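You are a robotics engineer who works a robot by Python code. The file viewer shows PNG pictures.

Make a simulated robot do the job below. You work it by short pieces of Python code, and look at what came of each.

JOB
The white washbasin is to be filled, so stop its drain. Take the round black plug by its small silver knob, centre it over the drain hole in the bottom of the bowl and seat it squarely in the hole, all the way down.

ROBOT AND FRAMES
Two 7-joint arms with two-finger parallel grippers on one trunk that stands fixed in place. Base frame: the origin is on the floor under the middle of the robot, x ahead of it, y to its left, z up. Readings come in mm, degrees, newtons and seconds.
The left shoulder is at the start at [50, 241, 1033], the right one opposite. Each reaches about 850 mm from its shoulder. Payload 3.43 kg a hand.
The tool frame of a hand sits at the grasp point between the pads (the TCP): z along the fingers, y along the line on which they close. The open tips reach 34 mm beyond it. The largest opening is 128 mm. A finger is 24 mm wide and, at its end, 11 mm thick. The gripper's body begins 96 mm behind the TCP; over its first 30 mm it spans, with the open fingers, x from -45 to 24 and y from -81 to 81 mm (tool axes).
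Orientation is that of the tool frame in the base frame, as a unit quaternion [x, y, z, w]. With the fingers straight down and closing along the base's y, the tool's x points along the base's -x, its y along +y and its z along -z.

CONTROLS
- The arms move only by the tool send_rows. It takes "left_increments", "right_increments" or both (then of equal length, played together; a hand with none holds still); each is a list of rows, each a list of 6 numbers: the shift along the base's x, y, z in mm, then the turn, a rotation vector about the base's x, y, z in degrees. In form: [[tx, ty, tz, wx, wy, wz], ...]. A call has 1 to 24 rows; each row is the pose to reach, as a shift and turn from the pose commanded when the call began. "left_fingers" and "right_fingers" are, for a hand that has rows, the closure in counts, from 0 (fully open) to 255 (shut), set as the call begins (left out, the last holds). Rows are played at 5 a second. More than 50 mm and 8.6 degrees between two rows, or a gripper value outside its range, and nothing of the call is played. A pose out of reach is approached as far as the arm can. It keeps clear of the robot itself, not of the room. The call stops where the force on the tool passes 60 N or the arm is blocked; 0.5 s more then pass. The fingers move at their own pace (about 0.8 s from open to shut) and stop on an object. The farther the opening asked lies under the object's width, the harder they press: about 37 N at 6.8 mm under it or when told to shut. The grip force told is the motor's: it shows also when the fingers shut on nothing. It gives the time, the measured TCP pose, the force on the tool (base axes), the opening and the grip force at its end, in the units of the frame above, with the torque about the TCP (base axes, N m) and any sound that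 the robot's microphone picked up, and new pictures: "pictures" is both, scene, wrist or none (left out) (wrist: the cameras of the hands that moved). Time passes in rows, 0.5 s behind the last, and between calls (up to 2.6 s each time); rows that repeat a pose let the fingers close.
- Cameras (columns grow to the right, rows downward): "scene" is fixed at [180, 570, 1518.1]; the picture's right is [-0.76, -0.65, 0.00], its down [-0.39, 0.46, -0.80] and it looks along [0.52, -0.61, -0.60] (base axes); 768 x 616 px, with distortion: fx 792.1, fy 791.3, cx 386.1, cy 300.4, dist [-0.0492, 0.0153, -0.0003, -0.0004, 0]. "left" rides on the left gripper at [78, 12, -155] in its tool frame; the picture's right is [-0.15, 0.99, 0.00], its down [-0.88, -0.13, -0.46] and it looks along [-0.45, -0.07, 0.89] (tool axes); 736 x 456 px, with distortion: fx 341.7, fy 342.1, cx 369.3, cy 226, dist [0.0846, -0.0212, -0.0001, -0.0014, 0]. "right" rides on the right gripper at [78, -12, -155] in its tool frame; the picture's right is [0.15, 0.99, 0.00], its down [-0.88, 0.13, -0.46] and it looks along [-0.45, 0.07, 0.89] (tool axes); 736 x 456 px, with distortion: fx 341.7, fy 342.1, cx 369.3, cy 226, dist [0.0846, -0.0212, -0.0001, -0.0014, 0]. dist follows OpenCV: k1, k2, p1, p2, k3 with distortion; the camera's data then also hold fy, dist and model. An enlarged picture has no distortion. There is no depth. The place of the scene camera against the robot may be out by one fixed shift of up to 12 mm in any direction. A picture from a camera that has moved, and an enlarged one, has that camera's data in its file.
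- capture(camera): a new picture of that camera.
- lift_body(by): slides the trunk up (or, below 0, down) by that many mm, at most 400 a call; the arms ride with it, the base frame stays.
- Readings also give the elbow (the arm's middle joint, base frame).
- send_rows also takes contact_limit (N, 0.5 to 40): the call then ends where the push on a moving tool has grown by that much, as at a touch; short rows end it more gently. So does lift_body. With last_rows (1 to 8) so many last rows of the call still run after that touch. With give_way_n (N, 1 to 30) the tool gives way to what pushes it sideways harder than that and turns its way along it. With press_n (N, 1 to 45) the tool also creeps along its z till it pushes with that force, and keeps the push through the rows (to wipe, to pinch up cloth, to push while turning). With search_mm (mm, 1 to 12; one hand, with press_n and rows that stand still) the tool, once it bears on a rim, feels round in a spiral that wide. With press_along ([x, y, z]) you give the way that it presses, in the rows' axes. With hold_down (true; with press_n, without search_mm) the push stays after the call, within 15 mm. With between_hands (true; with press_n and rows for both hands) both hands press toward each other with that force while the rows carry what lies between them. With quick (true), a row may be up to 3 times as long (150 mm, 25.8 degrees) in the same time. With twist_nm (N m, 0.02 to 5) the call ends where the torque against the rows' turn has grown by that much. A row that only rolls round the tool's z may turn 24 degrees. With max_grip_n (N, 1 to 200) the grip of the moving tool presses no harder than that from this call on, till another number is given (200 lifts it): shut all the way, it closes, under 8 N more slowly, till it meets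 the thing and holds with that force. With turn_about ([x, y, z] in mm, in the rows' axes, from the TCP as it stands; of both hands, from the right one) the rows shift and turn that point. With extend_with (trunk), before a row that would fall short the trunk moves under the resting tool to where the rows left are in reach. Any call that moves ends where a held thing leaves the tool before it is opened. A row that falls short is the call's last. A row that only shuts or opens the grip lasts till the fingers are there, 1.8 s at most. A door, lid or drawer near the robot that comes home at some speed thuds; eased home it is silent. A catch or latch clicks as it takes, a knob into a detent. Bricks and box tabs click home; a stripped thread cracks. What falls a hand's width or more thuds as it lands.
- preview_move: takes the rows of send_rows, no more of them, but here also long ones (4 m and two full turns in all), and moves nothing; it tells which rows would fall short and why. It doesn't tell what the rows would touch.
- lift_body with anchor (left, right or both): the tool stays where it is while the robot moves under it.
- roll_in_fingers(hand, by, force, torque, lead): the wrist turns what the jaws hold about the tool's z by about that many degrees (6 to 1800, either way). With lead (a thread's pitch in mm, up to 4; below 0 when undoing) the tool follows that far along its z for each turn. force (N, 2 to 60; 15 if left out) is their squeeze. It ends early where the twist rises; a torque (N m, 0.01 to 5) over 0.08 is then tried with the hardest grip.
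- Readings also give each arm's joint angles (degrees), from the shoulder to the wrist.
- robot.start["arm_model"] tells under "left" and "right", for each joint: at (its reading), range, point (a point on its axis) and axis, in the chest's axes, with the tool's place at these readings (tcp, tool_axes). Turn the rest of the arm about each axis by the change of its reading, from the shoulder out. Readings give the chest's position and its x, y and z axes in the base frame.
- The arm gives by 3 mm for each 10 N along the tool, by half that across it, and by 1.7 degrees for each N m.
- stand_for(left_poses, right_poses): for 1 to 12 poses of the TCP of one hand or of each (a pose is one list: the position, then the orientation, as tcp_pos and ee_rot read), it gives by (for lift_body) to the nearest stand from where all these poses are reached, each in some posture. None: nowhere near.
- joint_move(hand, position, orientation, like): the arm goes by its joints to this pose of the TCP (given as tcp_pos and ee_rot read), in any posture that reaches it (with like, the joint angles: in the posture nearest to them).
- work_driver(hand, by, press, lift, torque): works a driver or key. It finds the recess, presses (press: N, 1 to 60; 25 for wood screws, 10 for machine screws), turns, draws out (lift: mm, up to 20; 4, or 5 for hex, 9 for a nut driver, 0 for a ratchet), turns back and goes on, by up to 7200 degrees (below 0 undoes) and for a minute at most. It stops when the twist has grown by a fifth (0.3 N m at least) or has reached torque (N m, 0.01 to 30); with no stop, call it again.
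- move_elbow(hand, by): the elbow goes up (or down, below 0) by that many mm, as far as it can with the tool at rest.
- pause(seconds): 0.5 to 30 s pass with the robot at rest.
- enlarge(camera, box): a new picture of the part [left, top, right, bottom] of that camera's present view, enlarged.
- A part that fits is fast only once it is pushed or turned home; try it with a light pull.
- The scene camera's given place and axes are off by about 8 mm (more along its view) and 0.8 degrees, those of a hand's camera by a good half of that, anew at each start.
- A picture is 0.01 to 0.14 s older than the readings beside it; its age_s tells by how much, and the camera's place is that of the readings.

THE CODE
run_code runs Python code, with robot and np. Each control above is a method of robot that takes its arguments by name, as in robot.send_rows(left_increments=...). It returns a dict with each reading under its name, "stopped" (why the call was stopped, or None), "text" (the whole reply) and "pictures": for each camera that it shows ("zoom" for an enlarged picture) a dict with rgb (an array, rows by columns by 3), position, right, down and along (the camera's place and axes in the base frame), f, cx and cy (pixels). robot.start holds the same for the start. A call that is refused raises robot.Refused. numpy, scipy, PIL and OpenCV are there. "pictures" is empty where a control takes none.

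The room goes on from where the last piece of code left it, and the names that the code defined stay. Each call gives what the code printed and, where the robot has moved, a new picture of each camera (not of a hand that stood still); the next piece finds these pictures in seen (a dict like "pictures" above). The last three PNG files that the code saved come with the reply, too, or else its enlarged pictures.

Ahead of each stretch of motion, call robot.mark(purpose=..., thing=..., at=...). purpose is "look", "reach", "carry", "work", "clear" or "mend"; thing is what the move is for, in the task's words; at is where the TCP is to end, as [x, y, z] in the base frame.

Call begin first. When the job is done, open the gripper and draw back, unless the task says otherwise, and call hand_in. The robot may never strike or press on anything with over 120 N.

Request:
begin()

```text
The code runs in /workdir/runs/start0.
time: 0.0
left_tcp_pos: [516.0, 241.0, 1102.4]
left_ee_rot: [-0.001, 1.0, -0.001, 0.0]
left_wrist_force: [0.1, 0.0, 0.6]
left_moment: [0.01, 0.04, 0.0]
left_width: 128.3
left_grasp_force: 0.0
left_joint angles: [127.3, 27.4, -98.9, 56.3, -66.3, 115.2, -148.3]
left_elbow: [278.7, 365.2, 1203.3]
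right_tcp_pos: [368.9, -47.8, 1183.2]
right_ee_rot: [0.001, 1.0, 0.0, 0.0]
right_wrist_force: [-0.5, 0.1, 0.4]
right_moment: [0.03, 0.0, 0.01]
right_width: 127.9
right_grasp_force: 0.0
right_joint angles: [142.4, 10.8, -93.8, 65.1, -43.1, 115.2, -116.5]
right_elbow: [238.1, -279.5, 1277.3]
trunk travel left (down, up): [-205.0, 197.0]
chest position: [-0.8, -0.1, 1031.8]
chest axes: [[1.0, 0.0, 0.0], [0.0, 1.0, 0.0], [0.0, 0.0, 1.0]]
at 0 s; pictures: scene, right, left
```

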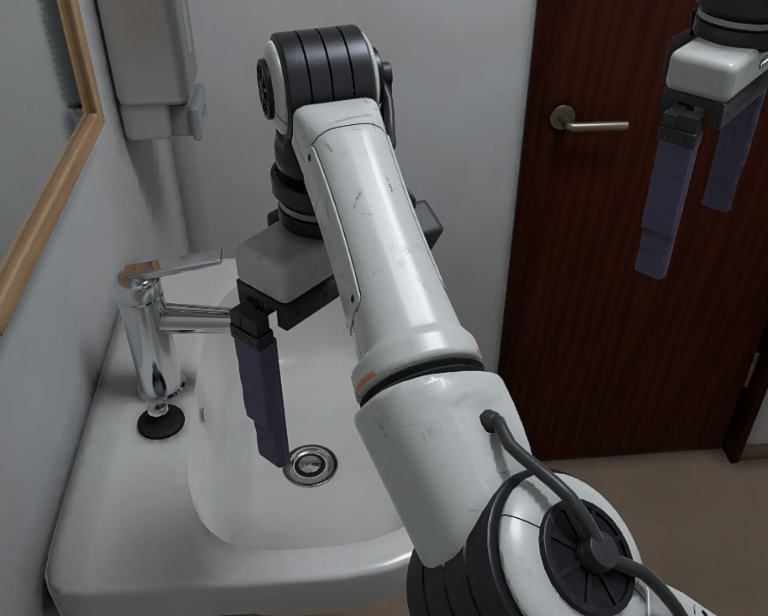

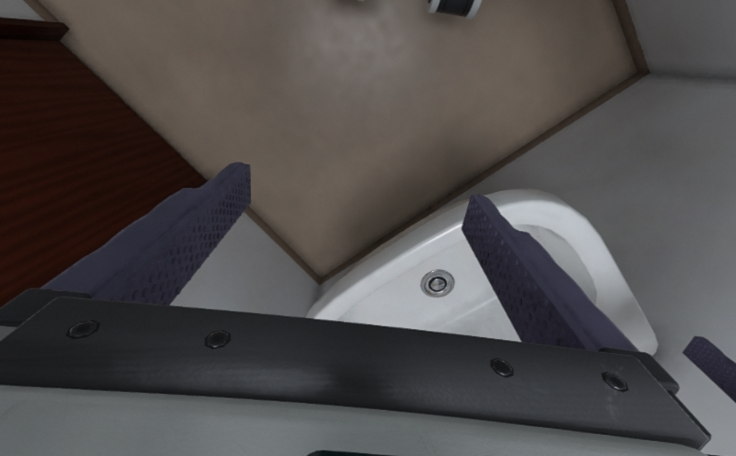

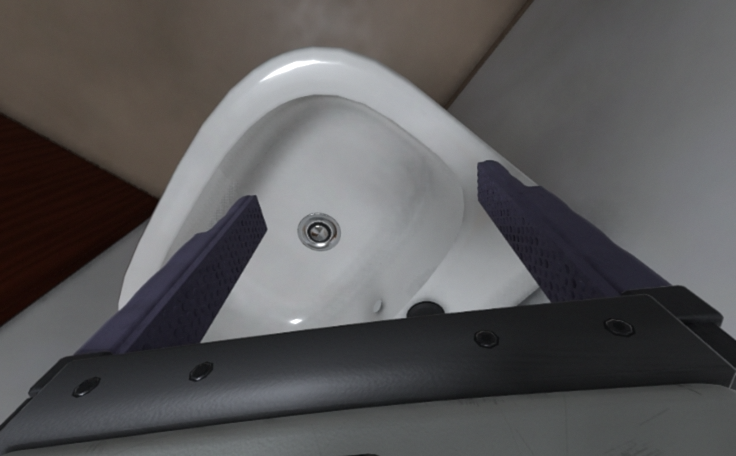

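```python
import numpy as np, cv2
from PIL import Image
S=robot.start
print(S.keys())
for k,p in S['pictures'].items():
    print(k,{a:(b if a!='rgb' else b.shape) for a,b in p.items()})
print(S['arm_model'])
z1=robot.enlarge(camera='scene',box=[110,350,230,450])
z2=robot.enlarge(camera='scene',box=[255,420,365,510])
z3=robot.enlarge(camera='left',box=[270,195,370,265])
for z in (z1,z2,z3):
    print(z['text']); print({a:(b if a!='rgb' else b.shape) for a,b in z['pictures']['zoom'].items()})
```

```text
dict_keys(['stopped', 'text', 'time', 'left_tcp_pos', 'left_ee_rot', 'left_wrist_force', 'left_moment', 'left_width', 'left_grasp_force', 'left_joint angles', 'left_elbow', 'right_tcp_pos', 'right_ee_rot', 'right_wrist_force', 'right_moment', 'right_width', 'right_grasp_force', 'right_joint angles', 'right_elbow', 'trunk travel left (down, up)', 'chest position', 'chest axes', 'pictures', 'arm_model'])
scene {'position': array([ 180. ,  570. , 1518.1]), 'right': array([-0.7631, -0.6463,  0.    ]), 'down': array([-0.3859,  0.4556, -0.8022]), 'along': array([ 0.5185, -0.6121, -0.5971]), 'f': 792.1, 'cx': 386.1, 'cy': 300.4, 'fy': 791.3, 'dist': array([-0.0492,  0.0153, -0.0003, -0.0004,  0.    ]), 'model': 'radial', 'age_s': 0.069, 'rgb': (616, 768, 3)}
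right {'position': array([ 293.1,  -60.8, 1337.6]), 'right': array([-1.468e-01,  9.892e-01,  9.000e-04]), 'down': array([0.8796, 0.1301, 0.4576]), 'along': array([ 0.4526,  0.0679, -0.8892]), 'f': 341.7, 'cx': 369.3, 'cy': 226.0, 'fy': 342.1, 'dist': array([ 0.0846, -0.0212, -0.0001, -0.0014,  0.    ]), 'model': 'radial', 'age_s': 0.081, 'rgb': (456, 736, 3)}
left {'position': array([ 438.6,  252.8, 1257.1]), 'right': array([1.467e-01, 9.892e-01, 4.000e-04]), 'down': array([ 0.8801, -0.1308,  0.4565]), 'along': array([ 0.4516, -0.0666, -0.8897]), 'f': 341.7, 'cx': 369.3, 'cy': 226.0, 'fy': 342.1, 'dist': array([ 0.0846, -0.0212, -0.0001, -0.0014,  0.    ]), 'model': 'radial', 'age_s': 0.088, 'rgb': (456, 736, 3)}
{'left': {'at': [127.32, 27.43, -98.91, 56.33, -66.33, 115.16, -148.33], 'range': [[-66.0, 170.0], [-23.0, 147.0], [-147.0, 147.0], [2.0, 144.0], [-164.0, 164.0], [-115.0, 115.0], [-172.0, 172.0]], 'point': [[50.0, 176.7, 0.0], [50.0, 241.1, 0.0], [115.6, 284.0, 50.0], [277.9, 366.4, 169.9], [358.6, 338.2, 218.0], [515.8, 241.5, 304.8], [515.8, 241.5, 249.8]], 'axis': [[0.0, -1.0, 0.0], [-0.6063, 0.0, 0.7953], [-0.7059, -0.4606, -0.5381], [0.5422, 0.1375, -0.8289], [-0.7707, 0.4744, -0.4255], [0.5243, 0.8516, -0.0001], [-0.0002, 0.0003, 1.0]], 'slides': [False, False, False, False, False, False, False], 'tcp': [515.9, 241.4, 68.8], 'tool_axes': [[-1.0, -0.001, -0.0002], [-0.001, 1.0, -0.0003], [0.0002, -0.0003, -1.0]]}, 'right': {'at': [142.44, 10.84, -93.81, 65.12, -43.09, 115.16, -116.46], 'range': [[-66.0, 170.0], [-23.0, 147.0], [-147.0, 147.0], [2.0, 144.0], [-164.0, 164.0], [-115.0, 115.0], [-172.0, 172.0]], 'point': [[50.0, -176.8, 0.0], [50.0, -241.2, 0.0], [105.7, -258.6, 72.4], [238.9, -279.8, 243.5], [287.1, -213.7, 297.6], [369.4, -48.5, 384.5], [369.4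, -48.5, 329.5]], 'axis': [[0.0, -1.0, 0.0], [0.7927, 0.0, -0.6096], [0.5987, -0.188, 0.7786], [-0.7834, 0.0652, 0.6181], [0.4033, 0.81, 0.4258], [-0.8952, 0.4458, 0.0], [0.0003, 0.0006, -1.0]], 'slides': [False, False, False, False, False, False, False], 'tcp': [369.5, -48.4, 148.5], 'tool_axes': [[-1.0, 0.0002, -0.0003], [0.0002, 1.0, 0.0006], [0.0003, 0.0006, -1.0]]}}
6.07 times; it has an f, cx and cy of its own
{'position': array([ 180. ,  570. , 1518.1]), 'right': array([-0.7631, -0.6463,  0.    ]), 'down': array([-0.3859,  0.4556, -0.8022]), 'along': array([ 0.5185, -0.6121, -0.5971]), 'f': 4811.9, 'cx': 1703.5, 'cy': -302.4, 'age_s': 0.069, 'rgb': (614, 768, 3)}
6.75 times; it has an f, cx and cy of its own
{'position': array([ 180. ,  570. , 1518.1]), 'right': array([-0.7631, -0.6463,  0.    ]), 'down': array([-0.3859,  0.4556, -0.8022]), 'along': array([ 0.5185, -0.6121, -0.5971]), 'f': 5346.2, 'cx': 899.7, 'cy': -808.9, 'age_s': 0.069, 'rgb': (614, 768, 3)}
6.51 times; it has an f, cx and cy of its own
{'position': array([ 438.6,  252.8, 1257.1]), 'right': array([1.467e-01, 9.892e-01, 4.000e-04]), 'down': array([ 0.8801, -0.1308,  0.4565]), 'along': array([ 0.4516, -0.0666, -0.8897]), 'f': 2223.8, 'cx': 686.1, 'cy': 201.3, 'age_s': 0.088, 'rgb': (454, 736, 3)}
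at 0 s; pictures: 002_zoom.png, 003_zoom.png, 004_zoom.png
```

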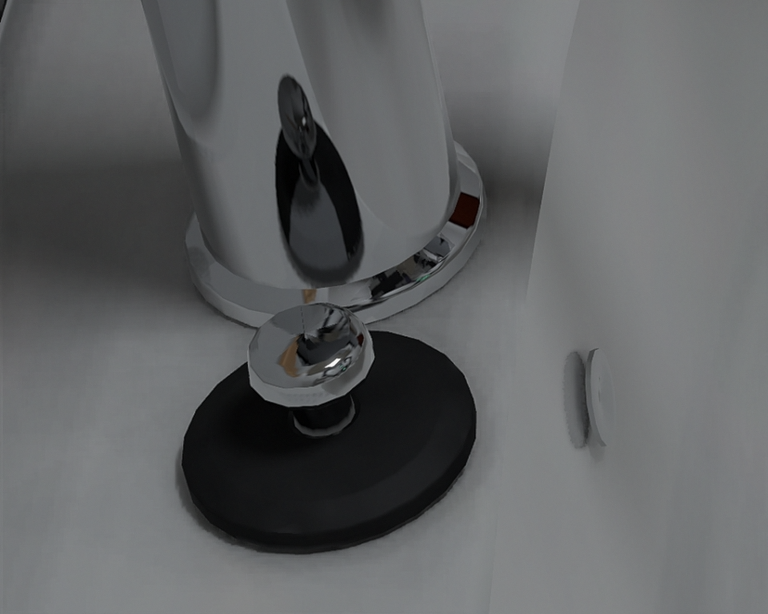

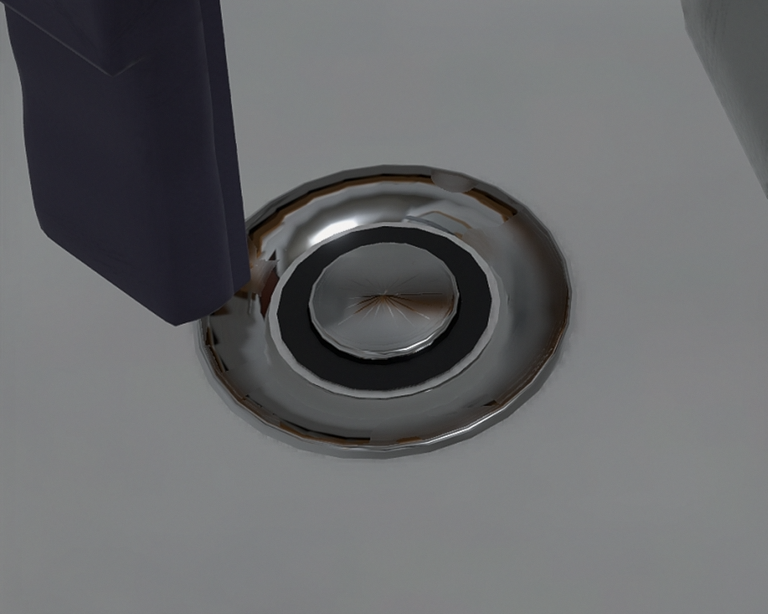

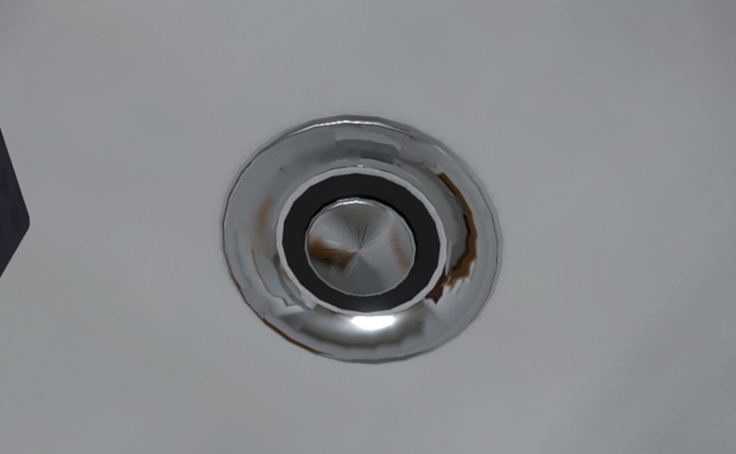

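```python
def ray(p,u,v):
    if 'dist' in p:
        K=np.array([[p['f'],0,p['cx']],[0,p.get('fy',p['f']),p['cy']],[0,0,1]])
        x,y=cv2.undistortPoints(np.array([[[u,v]]],float),K,np.array(p['dist']))[0,0]
    else:
        x,y=(u-p['cx'])/p['f'],(v-p['cy'])/p['f']
    d=np.array(p['along'])+x*np.array(p['right'])+y*np.array(p['down'])
    return np.array(p['position'],float),d/np.linalg.norm(d)
def tri(*rs):
    A=np.zeros((3,3));b=np.zeros(3)
    for o,d in rs:
        M=np.eye(3)-np.outer(d,d);A+=M;b+=M@o
    X=np.linalg.solve(A,b)
    return X,[round(float(np.linalg.norm(np.cross(X-o,d))),1) for o,d in rs]
def proj(p,X):
    X=np.array(X,float)-p['position']
    x,y,z=X@p['right'],X@p['down'],X@p['along']
    if 'dist' in p:
        K=np.array([[p['f'],0,p['cx']],[0,p.get('fy',p['f']),p['cy']],[0,0,1]])
        return cv2.projectPoints(np.array([[x,y,z]]),np.zeros(3),np.zeros(3),K,np.array(p['dist']))[0][0,0]
    return np.array([p['cx']+p['f']*x/z,p['cy']+p['f']*y/z])
def atz(r,z):
    o,d=r; return o+d*(z-o[2])/d[2]
P=S['pictures']
Z1,Z2,Z3=[z['pictures']['zoom'] for z in (z1,z2,z3)]
Z4=robot.enlarge(camera='right',box=[390,253,490,315])['pictures']['zoom']
Z5=robot.enlarge(camera='left',box=[360,270,470,338])['pictures']['zoom']
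Z6=robot.enlarge(camera='scene',box=[60,220,300,460])['pictures']['zoom']
print(tri(ray(Z2,385,309),ray(Z3,361,240),ray(P['right'],437,283)))
print(tri(ray(Z2,385,309),ray(Z3,361,240)))
print(tri(ray(Z3,361,240),ray(P['right'],437,283)))
print(tri(ray(Z1,330,440),ray(P['left'],425,314)))
```

```text
(array([677.36515765, 134.13933066, 782.36404445]), [5.3, 3.9, 4.0])
(array([669.88085178, 138.85967025, 791.47396898]), [3.8, 3.8])
(array([683.47687527, 135.70029971, 776.75083581]), [2.1, 2.1])
(array([733.51188134, 278.190592  , 930.00331908]), [1.0, 1.0])
at 0 s; pictures: 005_zoom.png, 006_zoom.png, 007_zoom.png
```

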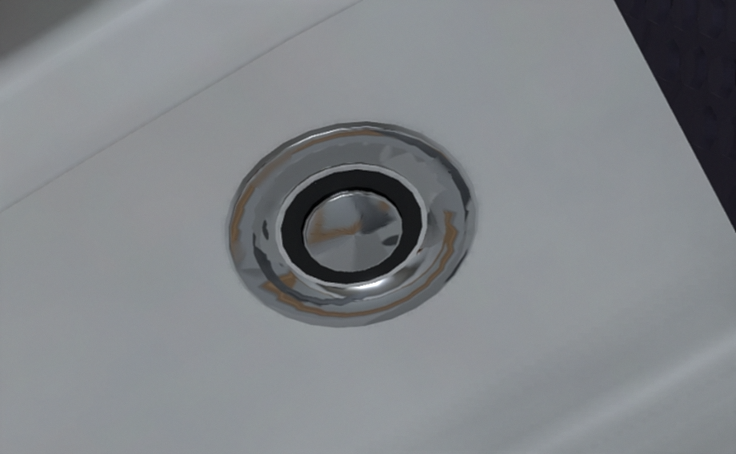

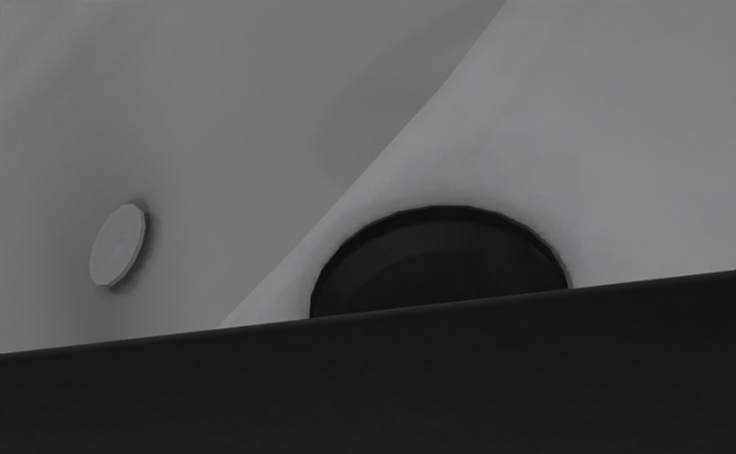

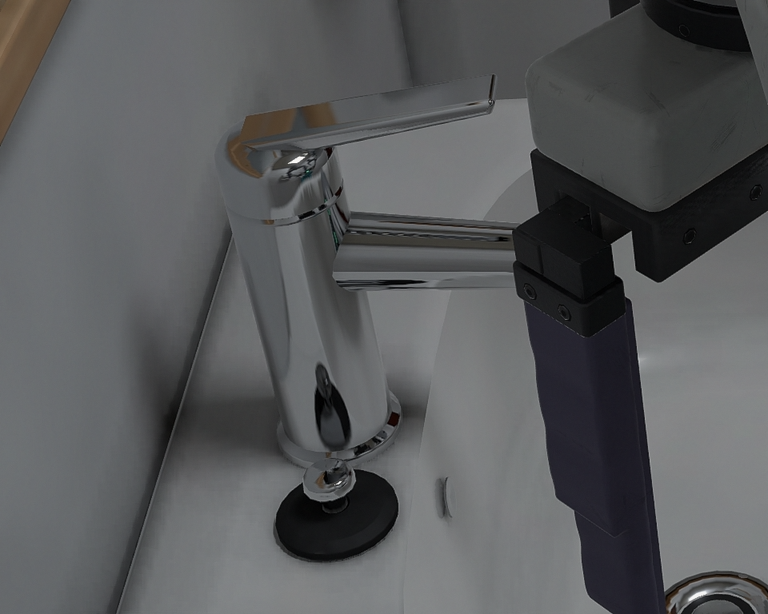

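```python
print('overflow',tri(ray(Z1,599,397),ray(Z5,117,245)))
print('drain',tri(ray(Z2,385,309),ray(Z3,361,240),ray(Z4,351,224)))
def fitc(p,pts,z):
    Q=np.array([atz(ray(p,*q),z)[:2] for q in pts])
    A=np.c_[2*Q,np.ones(len(Q))];s=np.linalg.lstsq(A,(Q**2).sum(1),rcond=None)[0]
    r=np.sqrt(s[2]+s[0]**2+s[1]**2)
    return np.round([s[0],s[1],z,2*r,np.std(np.linalg.norm(Q-s[:2],axis=1))],1)
pl1=[(182,458),(193,412),(220,380),(385,331),(440,352),(470,390),(476,425),(462,470),(420,513),(365,541),(300,553),(240,543),(198,510)]
pl5=[(310,312),(320,277),(345,243),(385,217),(440,206),(490,213),(530,236),(556,263),(567,286)]
for z in (900,910,920,930,940):
    print(fitc(Z1,pl1,z),fitc(Z5,pl5,z))
# ledge rear edge & wall
for z in (915,):
    for q in [(119,315),(100,380),(75,460),(47,560)]:
        print('rear edge',atz(ray(P['scene'],*q),z))
    print('tap base',fitc(Z1,[(186,245),(195,285),(230,313),(370,320),(430,293),(470,255),(486,210),(475,165)],z))
    for q in [(530,303),(540,290)]:
        print('L rear edge',atz(ray(P['left'],*q),z))
# floor lines
for q in [(320,282),(648,73),(250,208),(620,0),(480,175)]:
    print('R floor',q,atz(ray(P['right'],*q),0))
for q in [(446,106),(524,0)]:
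    print('L floor',q,atz(ray(P['left'],*q),0))
Image.fromarray(P['scene']['rgb']).resize((1536,1232),Image.LANCZOS).save('s.png')
Image.fromarray(P['left']['rgb']).resize((1472,912),Image.LANCZOS).save('l.png')
```

```text
overflow (array([747.08263625, 217.95051803, 887.40667853]), [2.7, 2.7])
drain (array([676.83483753, 134.65896238, 783.77137812]), [5.5, 3.6, 4.5])
[7.607e+02 2.636e+02 9.000e+02 5.330e+01 7.000e-01] [7.654e+02 2.808e+02 9.000e+02 5.120e+01 3.000e-01]
[7.513e+02 2.686e+02 9.100e+02 5.240e+01 7.000e-01] [7.562e+02 2.800e+02 9.100e+02 4.980e+01 3.000e-01]
[7.419e+02 2.735e+02 9.200e+02 5.160e+01 7.000e-01] [7.471e+02 2.793e+02 9.200e+02 4.830e+01 3.000e-01]
[7.325e+02 2.785e+02 9.300e+02 5.070e+01 7.000e-01] [7.379e+02 2.785e+02 9.300e+02 4.690e+01 3.000e-01]
[7.231e+02 2.834e+02 9.400e+02 4.990e+01 7.000e-01] [7.288e+02 2.777e+02 9.400e+02 4.550e+01 3.000e-01]
rear edge [938.75628668 191.00875686 915.        ]
rear edge [852.8297269  275.69285153 915.        ]
rear edge [768.73591783 361.19533987 915.        ]
rear edge [683.45046791 444.12940972 915.        ]
tap base [7.898e+02 2.367e+02 9.150e+02 5.400e+01 2.000e-01]
L rear edge [748.15991434 409.49065124 915.        ]
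L rear edge [729.3845212  420.15235034 915.        ]
R floor (320, 282) [ 1.30614137e+03 -1.47708181e+02 -2.27373675e-13]
R floor (648, 73) [249.13164863 903.78358592   0.        ]
R floor (250, 208) [ 963.13522284 -471.34227604    0.        ]
R floor (620, 0) [ 65.65623699 707.67059201   0.        ]
R floor (480, 175) [678.44920463 451.52425011   0.        ]
L floor (446, 106) [653.91241104 490.47498213   0.        ]
L floor (524, 0) [393.08643962 729.52267933   0.        ]
at 0 s; pictures: s.png, l.png
```

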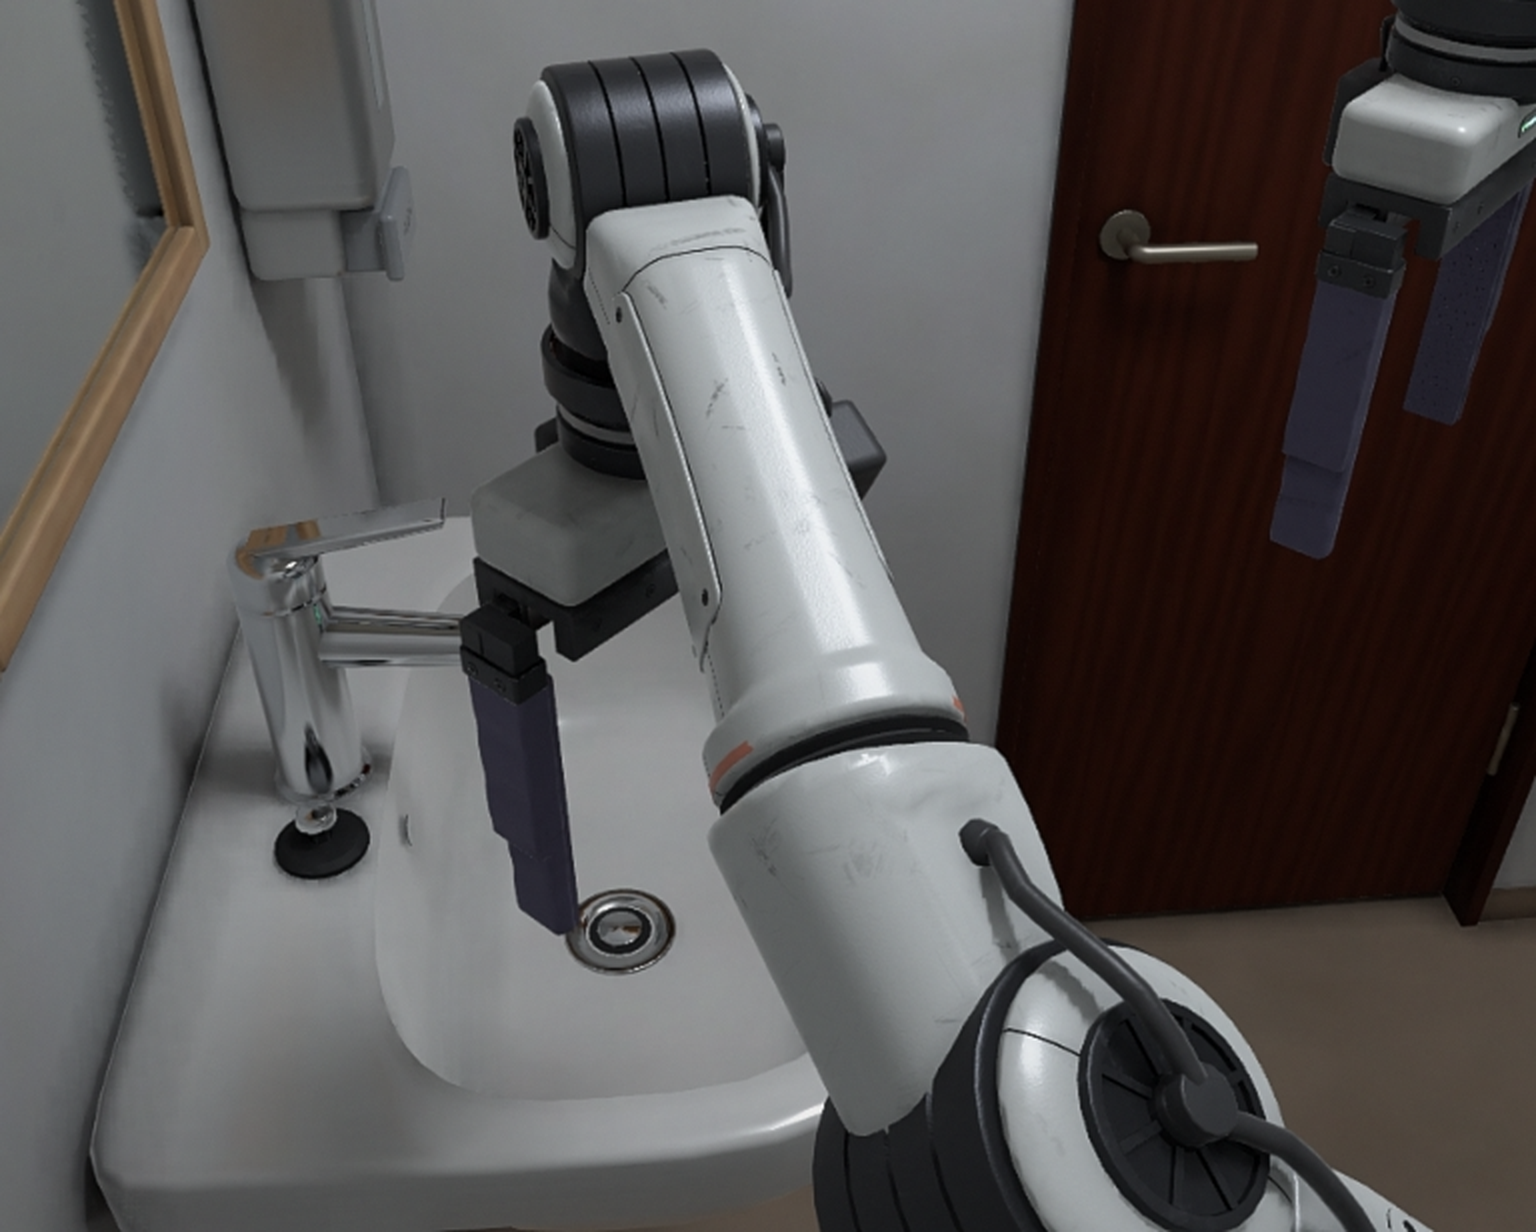

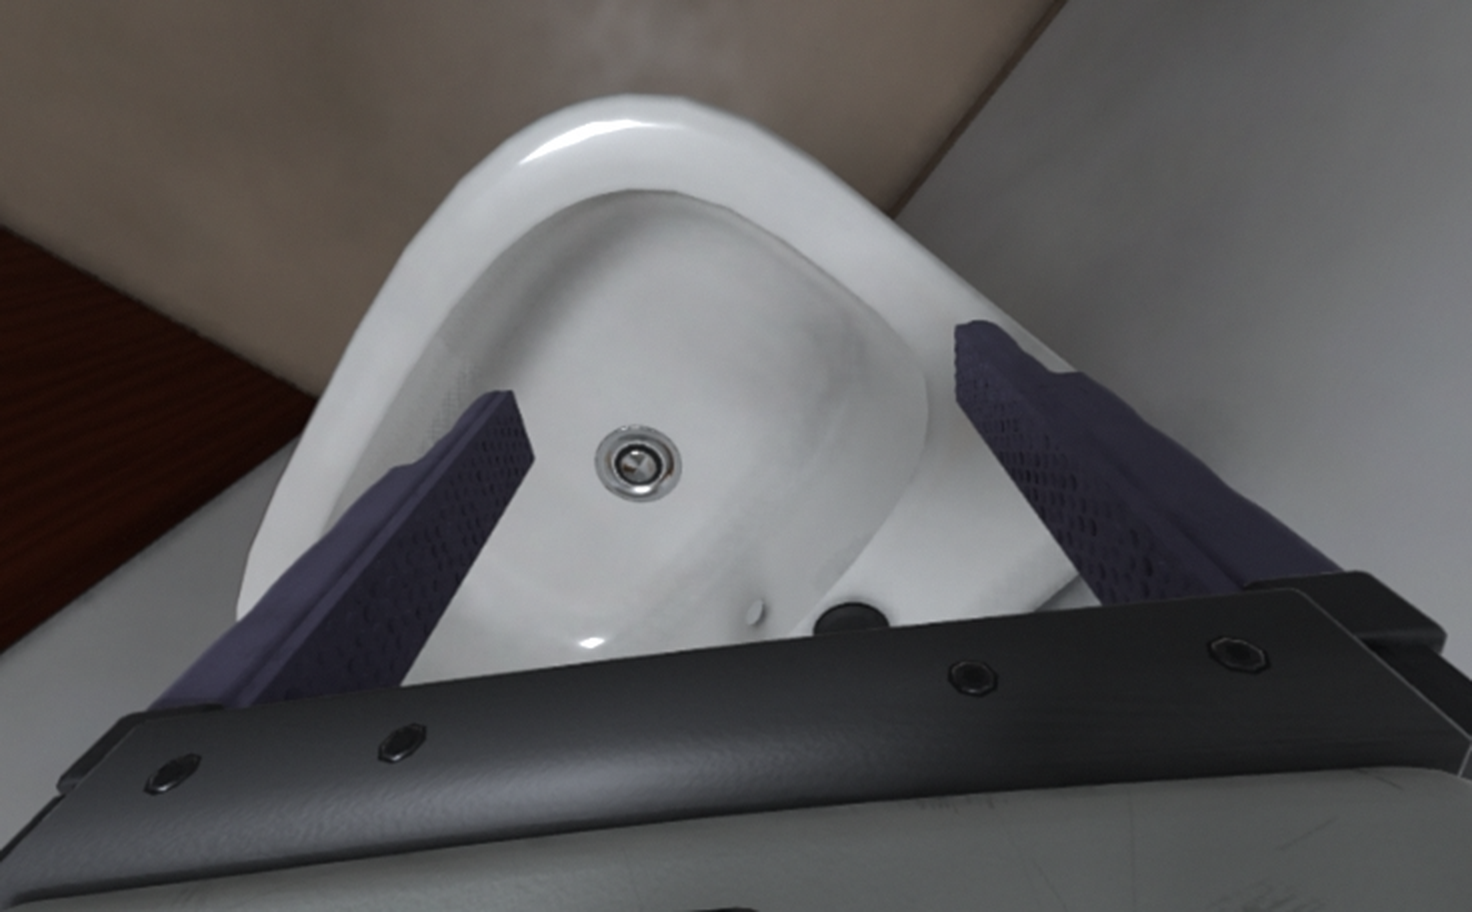

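```python
from scipy.spatial.transform import Rotation as Rot
n=np.array([1,1,0])/2**.5; u=np.array([1,-1,0])/2**.5
def atplane(r,nn,c):
    o,d=r; return o+d*(c-o@nn)/(d@nn)
tb=fitc(Z1,[(186,245),(195,285),(230,313),(370,320),(430,293),(470,255),(486,210),(475,165)],922)[:3]
print(tb,tb@n,tb@u)
for nm,q in dict(top=(285,118),levertip=(493,88),spoutroot=(345,250),spoutmid=(513,255),spouttop=(513,222),spoutbot=(513,289)).items():
    X=atplane(ray(Z6,*q),u,tb@u);print(nm,X.round(),round(X@n))
print('mirror corner',atplane(ray(P['scene'],103,121),n,780),atplane(ray(P['scene'],0,335),n,780))
rim=[(165,265),(200,205),(235,150),(275,108),(320,95),(360,103),(420,143),(455,175),(463,210),(445,255),(410,300)]
rimP=np.array([atz(ray(P['left'],*q),918) for q in rim]);print(rimP.round())
def Rtool(tilt,yaw):
    R0=np.array([[-1,0,0],[0,1,0],[0,0,-1.]])
    return Rot.from_euler('z',yaw,degrees=True).as_matrix()@Rot.from_euler('y',-tilt,degrees=True).as_matrix()@R0
def box(x0,x1,y0,y1,z0,z1,s=6):
    g=np.meshgrid(*[np.linspace(a,b,int((b-a)/s)+2) for a,b in((x0,x1),(y0,y1),(z0,z1))]);return np.c_[g[0].ravel(),g[1].ravel(),g[2].ravel()]
body=np.r_[box(-45,24,-75,75,-160,-96),box(-55,40,-40,40,-280,-160),box(50,105,-15,40,-185,-135),box(-13,13,-45,45,-96,0),box(-12,12,-33,33,0,34)]
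def segd(Q,a,b):
    t=np.clip((Q-a)@(b-a)/((b-a)@(b-a)),0,1);return np.linalg.norm(Q-a-np.outer(t,b-a),axis=1).min()
ez=np.array([0,0,1.])
def clear(R,tcp):
    Q=body@R.T+tcp
    return dict(wall=round(797-(Q@n).max()),tap=round(segd(Q,tb,tb+ez*140)-25),lever=round(segd(Q,tb+ez*150,tb+ez*170-n*90)-14),spout=round(segd(Q,tb+ez*95,tb+ez*90-n*130)-16),
      rim=round(min(segd(Q,rimP[i],rimP[i+1]) for i in range(len(rimP)-2))))
for tilt in (15,20,25,30):
  for yaw in (10,0,-10,-20,-30):
    R=Rtool(tilt,yaw)
    print(tilt,yaw,clear(R,np.array([741,277,945])-R[:,2]*25),clear(R,np.array([677,135,803])-R[:,2]*25))
```

```text
[782.7 240.6 922. ] 723.582369188194 383.32258608122737
top [ 779.  236. 1083.] 718
levertip [ 722.  179. 1092.] 637
spoutroot [ 770.  228. 1017.] 706
spoutmid [ 723.  181. 1011.] 639
spouttop [ 722.  179. 1027.] 637
spoutbot [724. 182. 993.] 641
mirror corner [ 961.74556687  141.34101178 1151.15042402] [ 693.04073969  410.04583896 1148.16803547]
[[626. -12. 918.]
 [560.  54. 918.]
 [508. 109. 918.]
 [475. 158. 918.]
 [470. 202. 918.]
 [482. 238. 918.]
 [527. 290. 918.]
 [565. 323. 918.]
 [606. 331. 918.]
 [661. 309. 918.]
 [721. 262. 918.]]
15 10 {'wall': 24, 'tap': -2, 'lever': -14, 'spout': 5, 'rim': 67} {'wall': 170, 'tap': 86, 'lever': 53, 'spout': -1, 'rim': 18}
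15 0 {'wall': 16, 'tap': 3, 'lever': -13, 'spout': 11, 'rim': 72} {'wall': 161, 'tap': 73, 'lever': 47, 'spout': -3, 'rim': 29}
15 -10 {'wall': 9, 'tap': 8, 'lever': -9, 'spout': 17, 'rim': 76} {'wall': 154, 'tap': 63, 'lever': 39, 'spout': -6, 'rim': 43}
15 -20 {'wall': 4, 'tap': 13, 'lever': 1, 'spout': 24, 'rim': 78} {'wall': 150, 'tap': 54, 'lever': 32, 'spout': -9, 'rim': 49}
15 -30 {'wall': 2, 'tap': 15, 'lever': 13, 'spout': 31, 'rim': 77} {'wall': 147, 'tap': 49, 'lever': 25, 'spout': -11, 'rim': 53}
20 10 {'wall': 33, 'tap': -2, 'lever': -12, 'spout': 9, 'rim': 67} {'wall': 179, 'tap': 97, 'lever': 76, 'spout': 15, 'rim': 5}
20 0 {'wall': 23, 'tap': 3, 'lever': -10, 'spout': 15, 'rim': 72} {'wall': 169, 'tap': 84, 'lever': 69, 'spout': 14, 'rim': 18}
20 -10 {'wall': 15, 'tap': 8, 'lever': 1, 'spout': 21, 'rim': 76} {'wall': 161, 'tap': 72, 'lever': 62, 'spout': 11, 'rim': 32}
20 -20 {'wall': 9, 'tap': 12, 'lever': 12, 'spout': 29, 'rim': 78} {'wall': 154, 'tap': 62, 'lever': 55, 'spout': 8, 'rim': 43}
20 -30 {'wall': 4, 'tap': 15, 'lever': 24, 'spout': 36, 'rim': 77} {'wall': 150, 'tap': 54, 'lever': 47, 'spout': 5, 'rim': 50}
25 10 {'wall': 43, 'tap': -3, 'lever': -11, 'spout': 12, 'rim': 67} {'wall': 188, 'tap': 108, 'lever': 97, 'spout': 32, 'rim': 1}
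25 0 {'wall': 31, 'tap': 2, 'lever': -1, 'spout': 19, 'rim': 72} {'wall': 177, 'tap': 95, 'lever': 91, 'spout': 30, 'rim': 5}
25 -10 {'wall': 22, 'tap': 8, 'lever': 10, 'spout': 26, 'rim': 76} {'wall': 167, 'tap': 82, 'lever': 84, 'spout': 27, 'rim': 21}
25 -20 {'wall': 14, 'tap': 12, 'lever': 22, 'spout': 33, 'rim': 77} {'wall': 159, 'tap': 70, 'lever': 77, 'spout': 25, 'rim': 37}
25 -30 {'wall': 7, 'tap': 15, 'lever': 34, 'spout': 40, 'rim': 77} {'wall': 153, 'tap': 60, 'lever': 69, 'spout': 22, 'rim': 37}
30 10 {'wall': 46, 'tap': -3, 'lever': -3, 'spout': 15, 'rim': 65} {'wall': 192, 'tap': 119, 'lever': 118, 'spout': 48, 'rim': 1}
30 0 {'wall': 39, 'tap': 2, 'lever': 8, 'spout': 22, 'rim': 70} {'wall': 185, 'tap': 106, 'lever': 112, 'spout': 46, 'rim': 0}
30 -10 {'wall': 28, 'tap': 8, 'lever': 20, 'spout': 29, 'rim': 74} {'wall': 174, 'tap': 92, 'lever': 105, 'spout': 44, 'rim': 8}
30 -20 {'wall': 18, 'tap': 12, 'lever': 32, 'spout': 37, 'rim': 75} {'wall': 164, 'tap': 79, 'lever': 98, 'spout': 41, 'rim': 21}
30 -30 {'wall': 10, 'tap': 14, 'lever': 45, 'spout': 44, 'rim': 74} {'wall': 156, 'tap': 67, 'lever': 90, 'spout': 38, 'rim': 20}
at 0 s; pictures: none, as the robot has not moved
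```

```python
Rg=Rtool(28,-15)
def pose(r): return np.array(r['left_tcp_pos'],float),Rot.from_quat(r['left_ee_rot']).as_matrix()
def rows_to(p0,R0,p1,R1,N,via=None,ease=True):
    rv=Rot.from_matrix(R1@R0.T).as_rotvec(degrees=True);out=[]
    for i in range(1,N+1):
        t=i/N; s=t*t*(3-2*t) if ease else t
        p=p0+(p1-p0)*s if via is None else (1-s)**2*p0+2*s*(1-s)*np.array(via)+s*s*p1
        out.append([float(x) for x in np.r_[p-p0,rv*s]])
    return out
p0,R0=pose(S)
g=np.array([741,277,947])-Rg[:,2]*25
pre=g-Rg[:,2]*65
d=np.array([677,135,803])-Rg[:,2]*25
q=Rot.from_matrix(Rg).as_quat()
print(g,pre,d,clear(Rg,pre),clear(Rg,g),clear(Rg,d))
print(robot.preview_move(left_increments=rows_to(p0,R0,pre,Rg,10)+rows_to(p0,R0,g,Rg,1)+rows_to(p0,R0,g+[10,0,30],Rg,1)+rows_to(p0,R0,d,Rg,1))['text'])
print(robot.stand_for(left_poses=[list(np.r_[x,q]) for x in (pre,g,d)])['text'])
```

```text
[729.66313232 280.03770454 969.07368982] [ 700.18727635  287.93573634 1026.46528336] [665.66313232 138.03770454 825.07368982] {'wall': 36, 'tap': 40, 'lever': 57, 'spout': 38, 'rim': 88} {'wall': 21, 'tap': 10, 'lever': 21, 'spout': 31, 'rim': 77} {'wall': 166, 'tap': 82, 'lever': 94, 'spout': 36, 'rim': 22}
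left hand would fall short: row 8, 9, 10, 11, 12, 13 (row 8: joint 7 at its end (1 is at the shoulder); short by 19.0 mm and 3.0 degrees; another posture of the arm reaches the last pose; with extend_with the robot looks for a place from which the rows are in reach)
by: 100.0
at 0 s; pictures: scene
```

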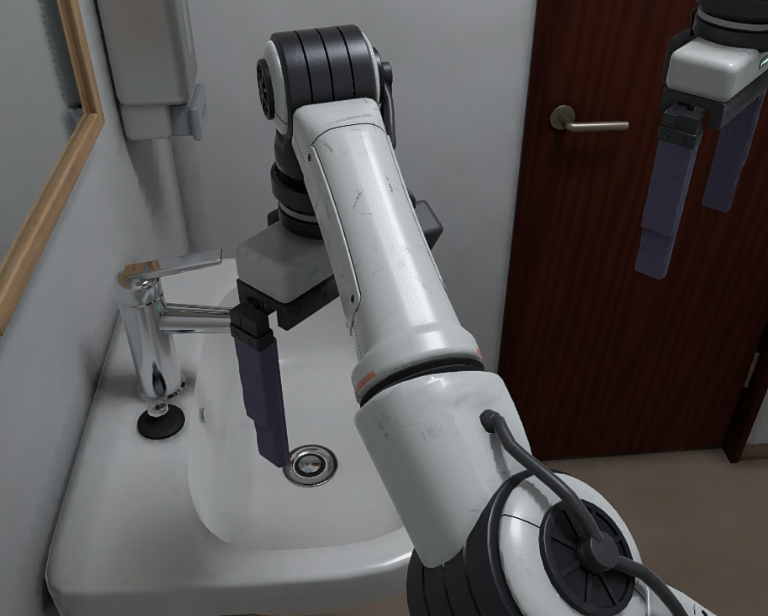

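```python
from scipy.optimize import least_squares
M=S['arm_model']['left'];lim=np.array(M['range'])
def fk(qd,chest):
    R=np.eye(3);t=np.zeros(3);pts=[]
    for i in range(7):
        a=np.array(M['axis'][i]);a=a/np.linalg.norm(a);pt=np.array(M['point'][i])
        pts.append(R@pt+t+chest)
        Ri=Rot.from_rotvec(a*np.radians(qd[i]-M['at'][i])).as_matrix()
        t=t+R@(pt-Ri@pt);R=R@Ri
    return R@np.array(M['tcp'])+t+chest,R@np.array(M['tool_axes']).T,np.array(pts)
ch0=np.array(S['chest position'])
def ik(p,R,q0,chest,w=0.003):
    def f(x):
        a,b,_=fk(x,chest);return np.r_[a-p,5*Rot.from_matrix(b@R.T).as_rotvec(degrees=True),w*(x-q0)]
    s=least_squares(f,np.clip(q0,lim[:,0]+3.1,lim[:,1]-3.1),bounds=(lim[:,0]+3,lim[:,1]-3),max_nfev=80)
    return s.x,np.linalg.norm(s.fun[:6])
q0=np.array(M['at'])
np.set_printoptions(suppress=True,precision=1,linewidth=200)
for lift in (0,60,120):
  for tilt,yaw in ((28,-15),(30,-5),(33,0)):
    R=Rtool(tilt,yaw);ch=ch0+[0,0,lift];qq=q0
    for nm,p in (('pre',np.array([741,277,947])-R[:,2]*90),('g',np.array([741,277,947])-R[:,2]*25),('d',np.array([677,135,803])-R[:,2]*25)):
        qq,e=ik(p,R,qq,ch);print(lift,tilt,yaw,nm,qq,round(e,1),fk(qq,ch)[2][3])
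```

```text
0 28 -15 pre [ 109.6   33.4  -88.1   55.4  -90.    80.1 -169. ] 26.3 [ 303.2  395.  1122.8]
0 28 -15 g [ 104.9   30.9  -92.1   52.7  -90.    72.3 -169. ] 30.1 [ 316.2  383.3 1102.2]
0 28 -15 d [  94.3   27.2  -97.1   72.8 -100.2   62.5 -145.6] 0.0 [ 333.3  365.1 1050.9]
0 30 -5 pre [ 115.2   29.9 -101.2   51.3  -82.3   76.  -163.7] 0.0 [ 302.9  378.4 1147. ]
0 30 -5 g [ 108.3   25.7 -101.6   43.6  -82.6   70.2 -167. ] 0.0 [ 323.6  358.  1118.5]
0 30 -5 d [ 101.1   24.6 -108.8   75.6 -100.1   58.4 -128.2] 0.0 [ 334.7  352.9 1081.3]
0 33 0 pre [ 116.    32.6 -102.1   59.7  -87.1   73.4 -152.6] 0.0 [ 295.1  391.5 1147.4]
0 33 0 g [ 109.1   28.4 -102.7   51.5  -87.7   67.3 -156. ] 0.0 [ 317.   371.3 1120. ]
0 33 0 d [ 103.3   23.6 -113.    78.7 -104.3   57.1 -116.9] 0.0 [ 334.6  348.4 1091.1]
60 28 -15 pre [ 104.8   35.7  -90.4   58.8  -90.    74.6 -169. ] 16.7 [ 304.   405.5 1159.2]
60 28 -15 g [ 100.3   32.1  -94.6   54.5  -90.    66.6 -169. ] 23.0 [ 318.2  389.1 1139. ]
60 28 -15 d [  89.3   26.5 -100.    71.6 -103.7   56.3 -143.8] 0.0 [ 335.4  361.6 1084.7]
60 30 -5 pre [ 110.5   34.  -102.2   59.6  -85.5   69.9 -159. ] 0.0 [ 301.6  398.1 1181.9]
60 30 -5 g [ 103.4   28.9 -102.5   50.1  -85.6   64.1 -163. ] 0.0 [ 323.4  373.7 1152.8]
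60 30 -5 d [  97.4   22.8 -114.6   74.2 -102.8   51.2 -124.5] 0.0 [ 340.6  344.6 1121.2]
60 33 0 pre [ 111.2   36.  -103.3   66.8  -91.    67.7 -147.9] 0.0 [ 295.2  407.6 1182.5]
60 33 0 g [ 104.1   30.9 -103.8   56.7  -91.3   61.5 -151.9] 0.0 [ 317.9  383.7 1154.4]
60 33 0 d [  96.8   22.7 -114.3   77.1 -110.6   53.  -113.2] 0.0 [ 341.1  343.9 1118.1]
120 28 -15 pre [ 100.3   37.2  -93.4   61.1  -90.    68.3 -169. ] 10.1 [ 304.3  412.5 1196.9]
120 28 -15 g [  95.7   32.5  -97.5   55.   -90.    60.2 -169. ] 18.8 [ 320.2  390.9 1176.1]
120 28 -15 d [  84.6   24.4 -103.9   68.  -105.9   49.5 -142.6] 0.0 [ 337.7  351.6 1119.7]
120 30 -5 pre [ 105.5   36.3 -103.8   64.5  -88.8   63.7 -155.6] 0.0 [ 302.2  409.  1217.2]
120 30 -5 g [  98.1   30.2 -103.7   52.8  -88.2   58.1 -160.5] 0.0 [ 324.9  379.9 1186.4]
120 30 -5 d [  87.7   22.2 -110.4   70.5 -111.2   49.5 -123.5] 0.0 [ 342.8  340.9 1133.2]
120 33 0 pre [ 106.    37.9 -104.9   70.9  -95.3   61.9 -143.9] 0.0 [ 297.   416.4 1217.7]
120 33 0 g [  98.7   31.9 -105.    58.9  -94.8   55.8 -148.7] 0.0 [ 320.3  388.3 1187.9]
120 33 0 d [  87.4   21.9 -110.9   73.1 -118.8   51.  -111.9] 0.0 [ 343.2  339.3 1131.2]
at 0 s; pictures: none, as the robot has not moved
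```

```python
Z7=robot.enlarge(camera='scene',box=[210,130,470,340])['pictures']['zoom']
Z8=robot.enlarge(camera='scene',box=[580,0,768,290])['pictures']['zoom']
def drawbox(im,p,R,t,b,col):
    import itertools
    C=np.array(list(itertools.product(b[0:2],b[2:4],b[4:6])),float)
    for i in range(8):
        for j in range(i):
            if (C[i]!=C[j]).sum()==1:
                cv2.line(im,tuple(proj(p,R@C[i]+t).astype(int).tolist()),tuple(proj(p,R@C[j]+t).astype(int).tolist()),col,1)
im=Z7['rgb'].copy()
drawbox(im,Z7,R0,p0,(-45,24,-75,75,-160,-96),(255,0,0));drawbox(im,Z7,R0,p0,(50,105,-15,40,-185,-135),(0,255,0));drawbox(im,Z7,R0,p0,(-12,12,64,75,-96,34),(255,255,0))
Image.fromarray(im).save('a.png')
im=Z8['rgb'].copy();pr=np.array(S['right_tcp_pos'])
drawbox(im,Z8,R0,pr,(-45,24,-75,75,-160,-96),(255,0,0));drawbox(im,Z8,R0,pr,(-12,12,64,75,-96,34),(255,255,0));drawbox(im,Z8,R0,pr,(-12,12,-75,-64,-96,34),(255,255,0))
Image.fromarray(im).save('b.png')
im=P['left']['rgb'].copy()
drawbox(im,P['left'],R0,p0,(-12,12,64,75,0,34),(255,255,0));drawbox(im,P['left'],R0,p0,(-12,12,-75,-64,0,34),(255,255,0))
Image.fromarray(im).resize((1472,912),Image.LANCZOS).save('c.png')
```

```text
at 0 s; pictures: a.png, b.png, c.png
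```

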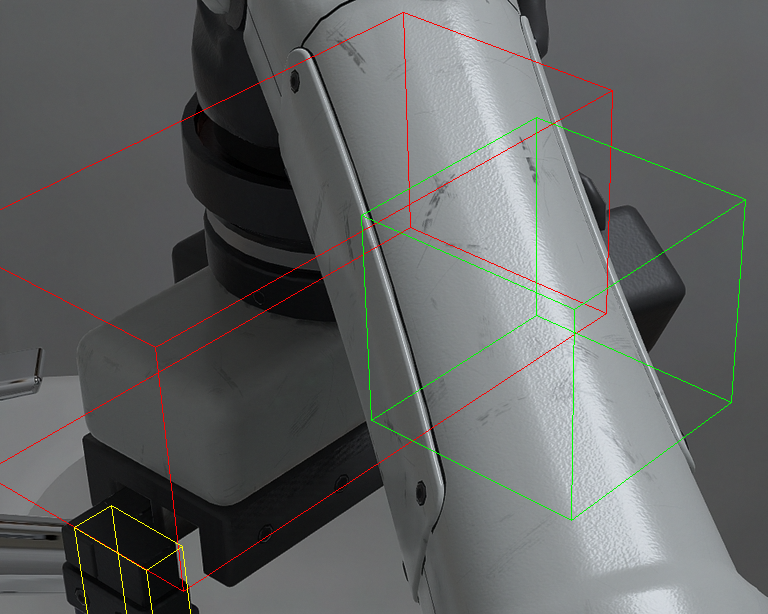

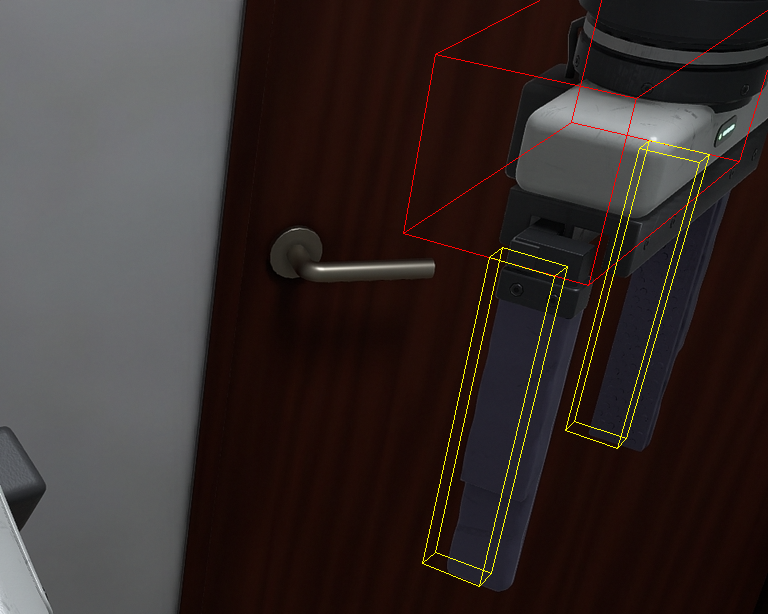

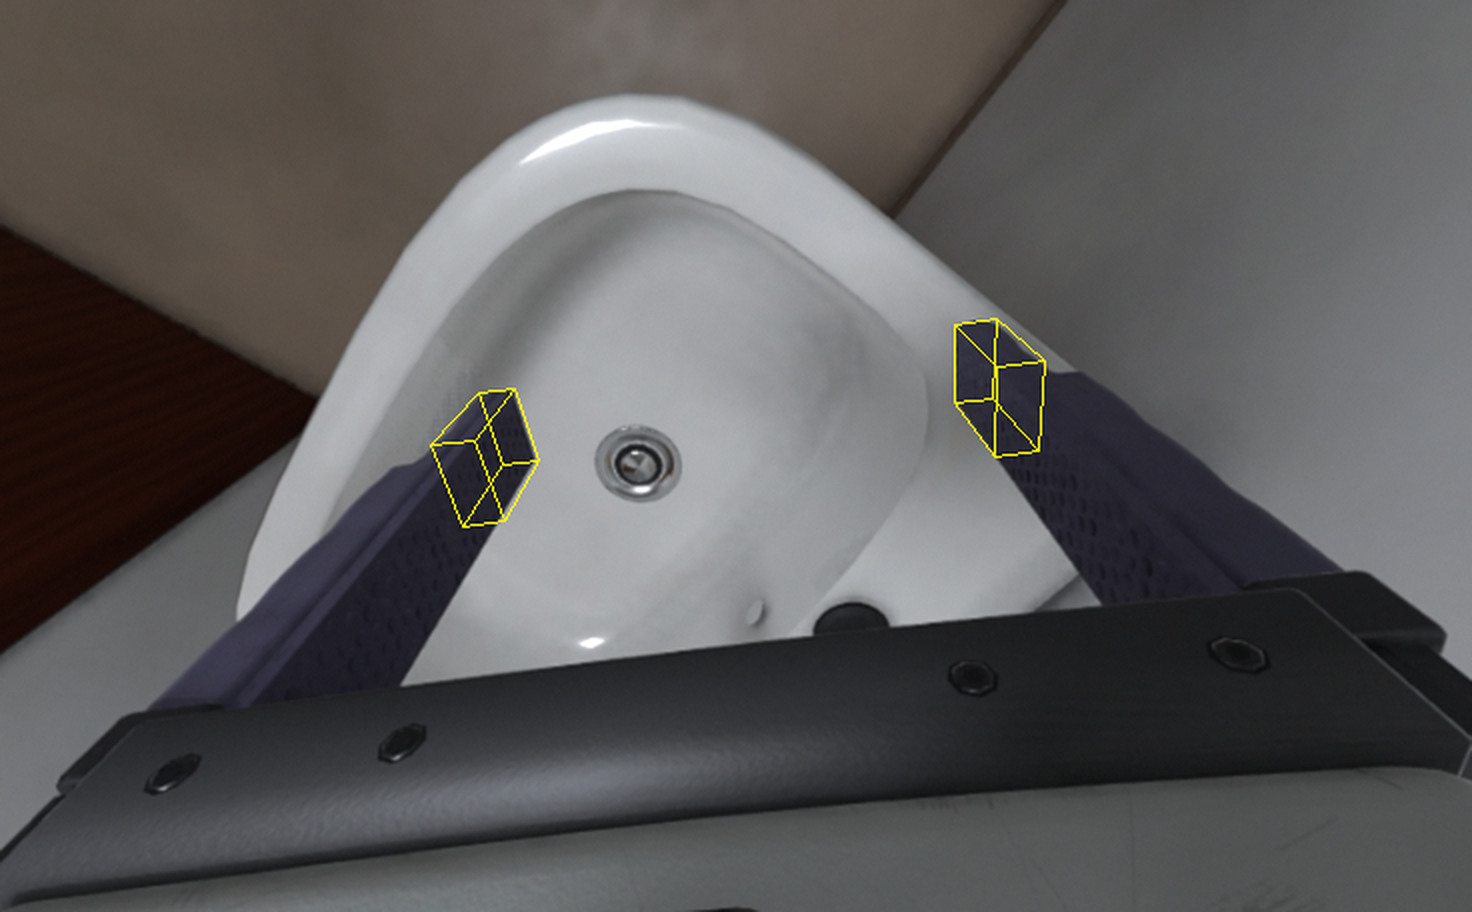

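```python
body=np.r_[box(-26,26,-66,66,-150,-96),box(-46,-20,-45,45,-175,-105),box(-45,40,-40,40,-280,-150),box(55,100,-15,40,-185,-145),box(-14,14,-38,38,-96,0),box(-12,12,-31,31,0,34)]
tb=np.array([789,245,922.])
for tilt,yaw in ((25,0),(28,0),(28,-4),(30,-2),(30,-5)):
    R=Rtool(tilt,yaw);g=np.array([745,279,947])-R[:,2]*25;pre=g-R[:,2]*65
    R2=Rtool(tilt,-18);d=np.array([680,137,803])-R2[:,2]*25
    print(tilt,yaw,clear(R,g),clear(R2,d),ik(g,R,q0,ch0))
    print(robot.preview_move(left_increments=rows_to(p0,R0,pre,R,10)+rows_to(p0,R0,g+[8,0,0],R,1)+rows_to(p0,R0,g+[-5,0,25],R,1)+rows_to(p0,R0,d,R2,1))['text'])
```

```text
25 0 {'wall': 41, 'tap': 4, 'lever': 19, 'spout': 22, 'rim': 76} {'wall': 173, 'tap': 96, 'lever': 91, 'spout': 37, 'rim': 42} (array([ 105. ,   17.1,  -92.4,   27.8,  -90. ,   78.7, -169. ]), np.float64(3.4608814438351074))
left hand would fall short: row 11 (row 11: joint 7 at its end (1 is at the shoulder); short by 12.0 mm and 0.0 degrees; another posture of the arm reaches the last pose; with extend_with the robot looks for a place from which the rows are in reach)
28 0 {'wall': 41, 'tap': 4, 'lever': 24, 'spout': 24, 'rim': 75} {'wall': 176, 'tap': 101, 'lever': 104, 'spout': 46, 'rim': 33} (array([ 108.5,   20.8, -104.1,   35.9,  -80.9,   72.6, -165.2]), np.float64(0.0002210802658738393))
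every row is in reach
28 -4 {'wall': 40, 'tap': 6, 'lever': 27, 'spout': 26, 'rim': 76} {'wall': 176, 'tap': 101, 'lever': 104, 'spout': 46, 'rim': 33} (array([ 104.9,   22.6,  -92. ,   37. ,  -90. ,   75.4, -169. ]), np.float64(2.0648511677958377))
every row is in reach
30 -2 {'wall': 40, 'tap': 5, 'lever': 29, 'spout': 27, 'rim': 74} {'wall': 178, 'tap': 104, 'lever': 112, 'spout': 52, 'rim': 26} (array([ 108.7,   24.2, -103.4,   41.7,  -82.3,   70. , -164.5]), np.float64(0.00013853980778838842))
every row is in reach
30 -5 {'wall': 40, 'tap': 7, 'lever': 32, 'spout': 28, 'rim': 76} {'wall': 178, 'tap': 104, 'lever': 112, 'spout': 52, 'rim': 26} (array([ 108.3,   24.6, -102.6,   41.1,  -81.3,   70. , -168.6]), np.float64(0.00015605070108408488))
every row is in reach
at 0 s; pictures: scene
```

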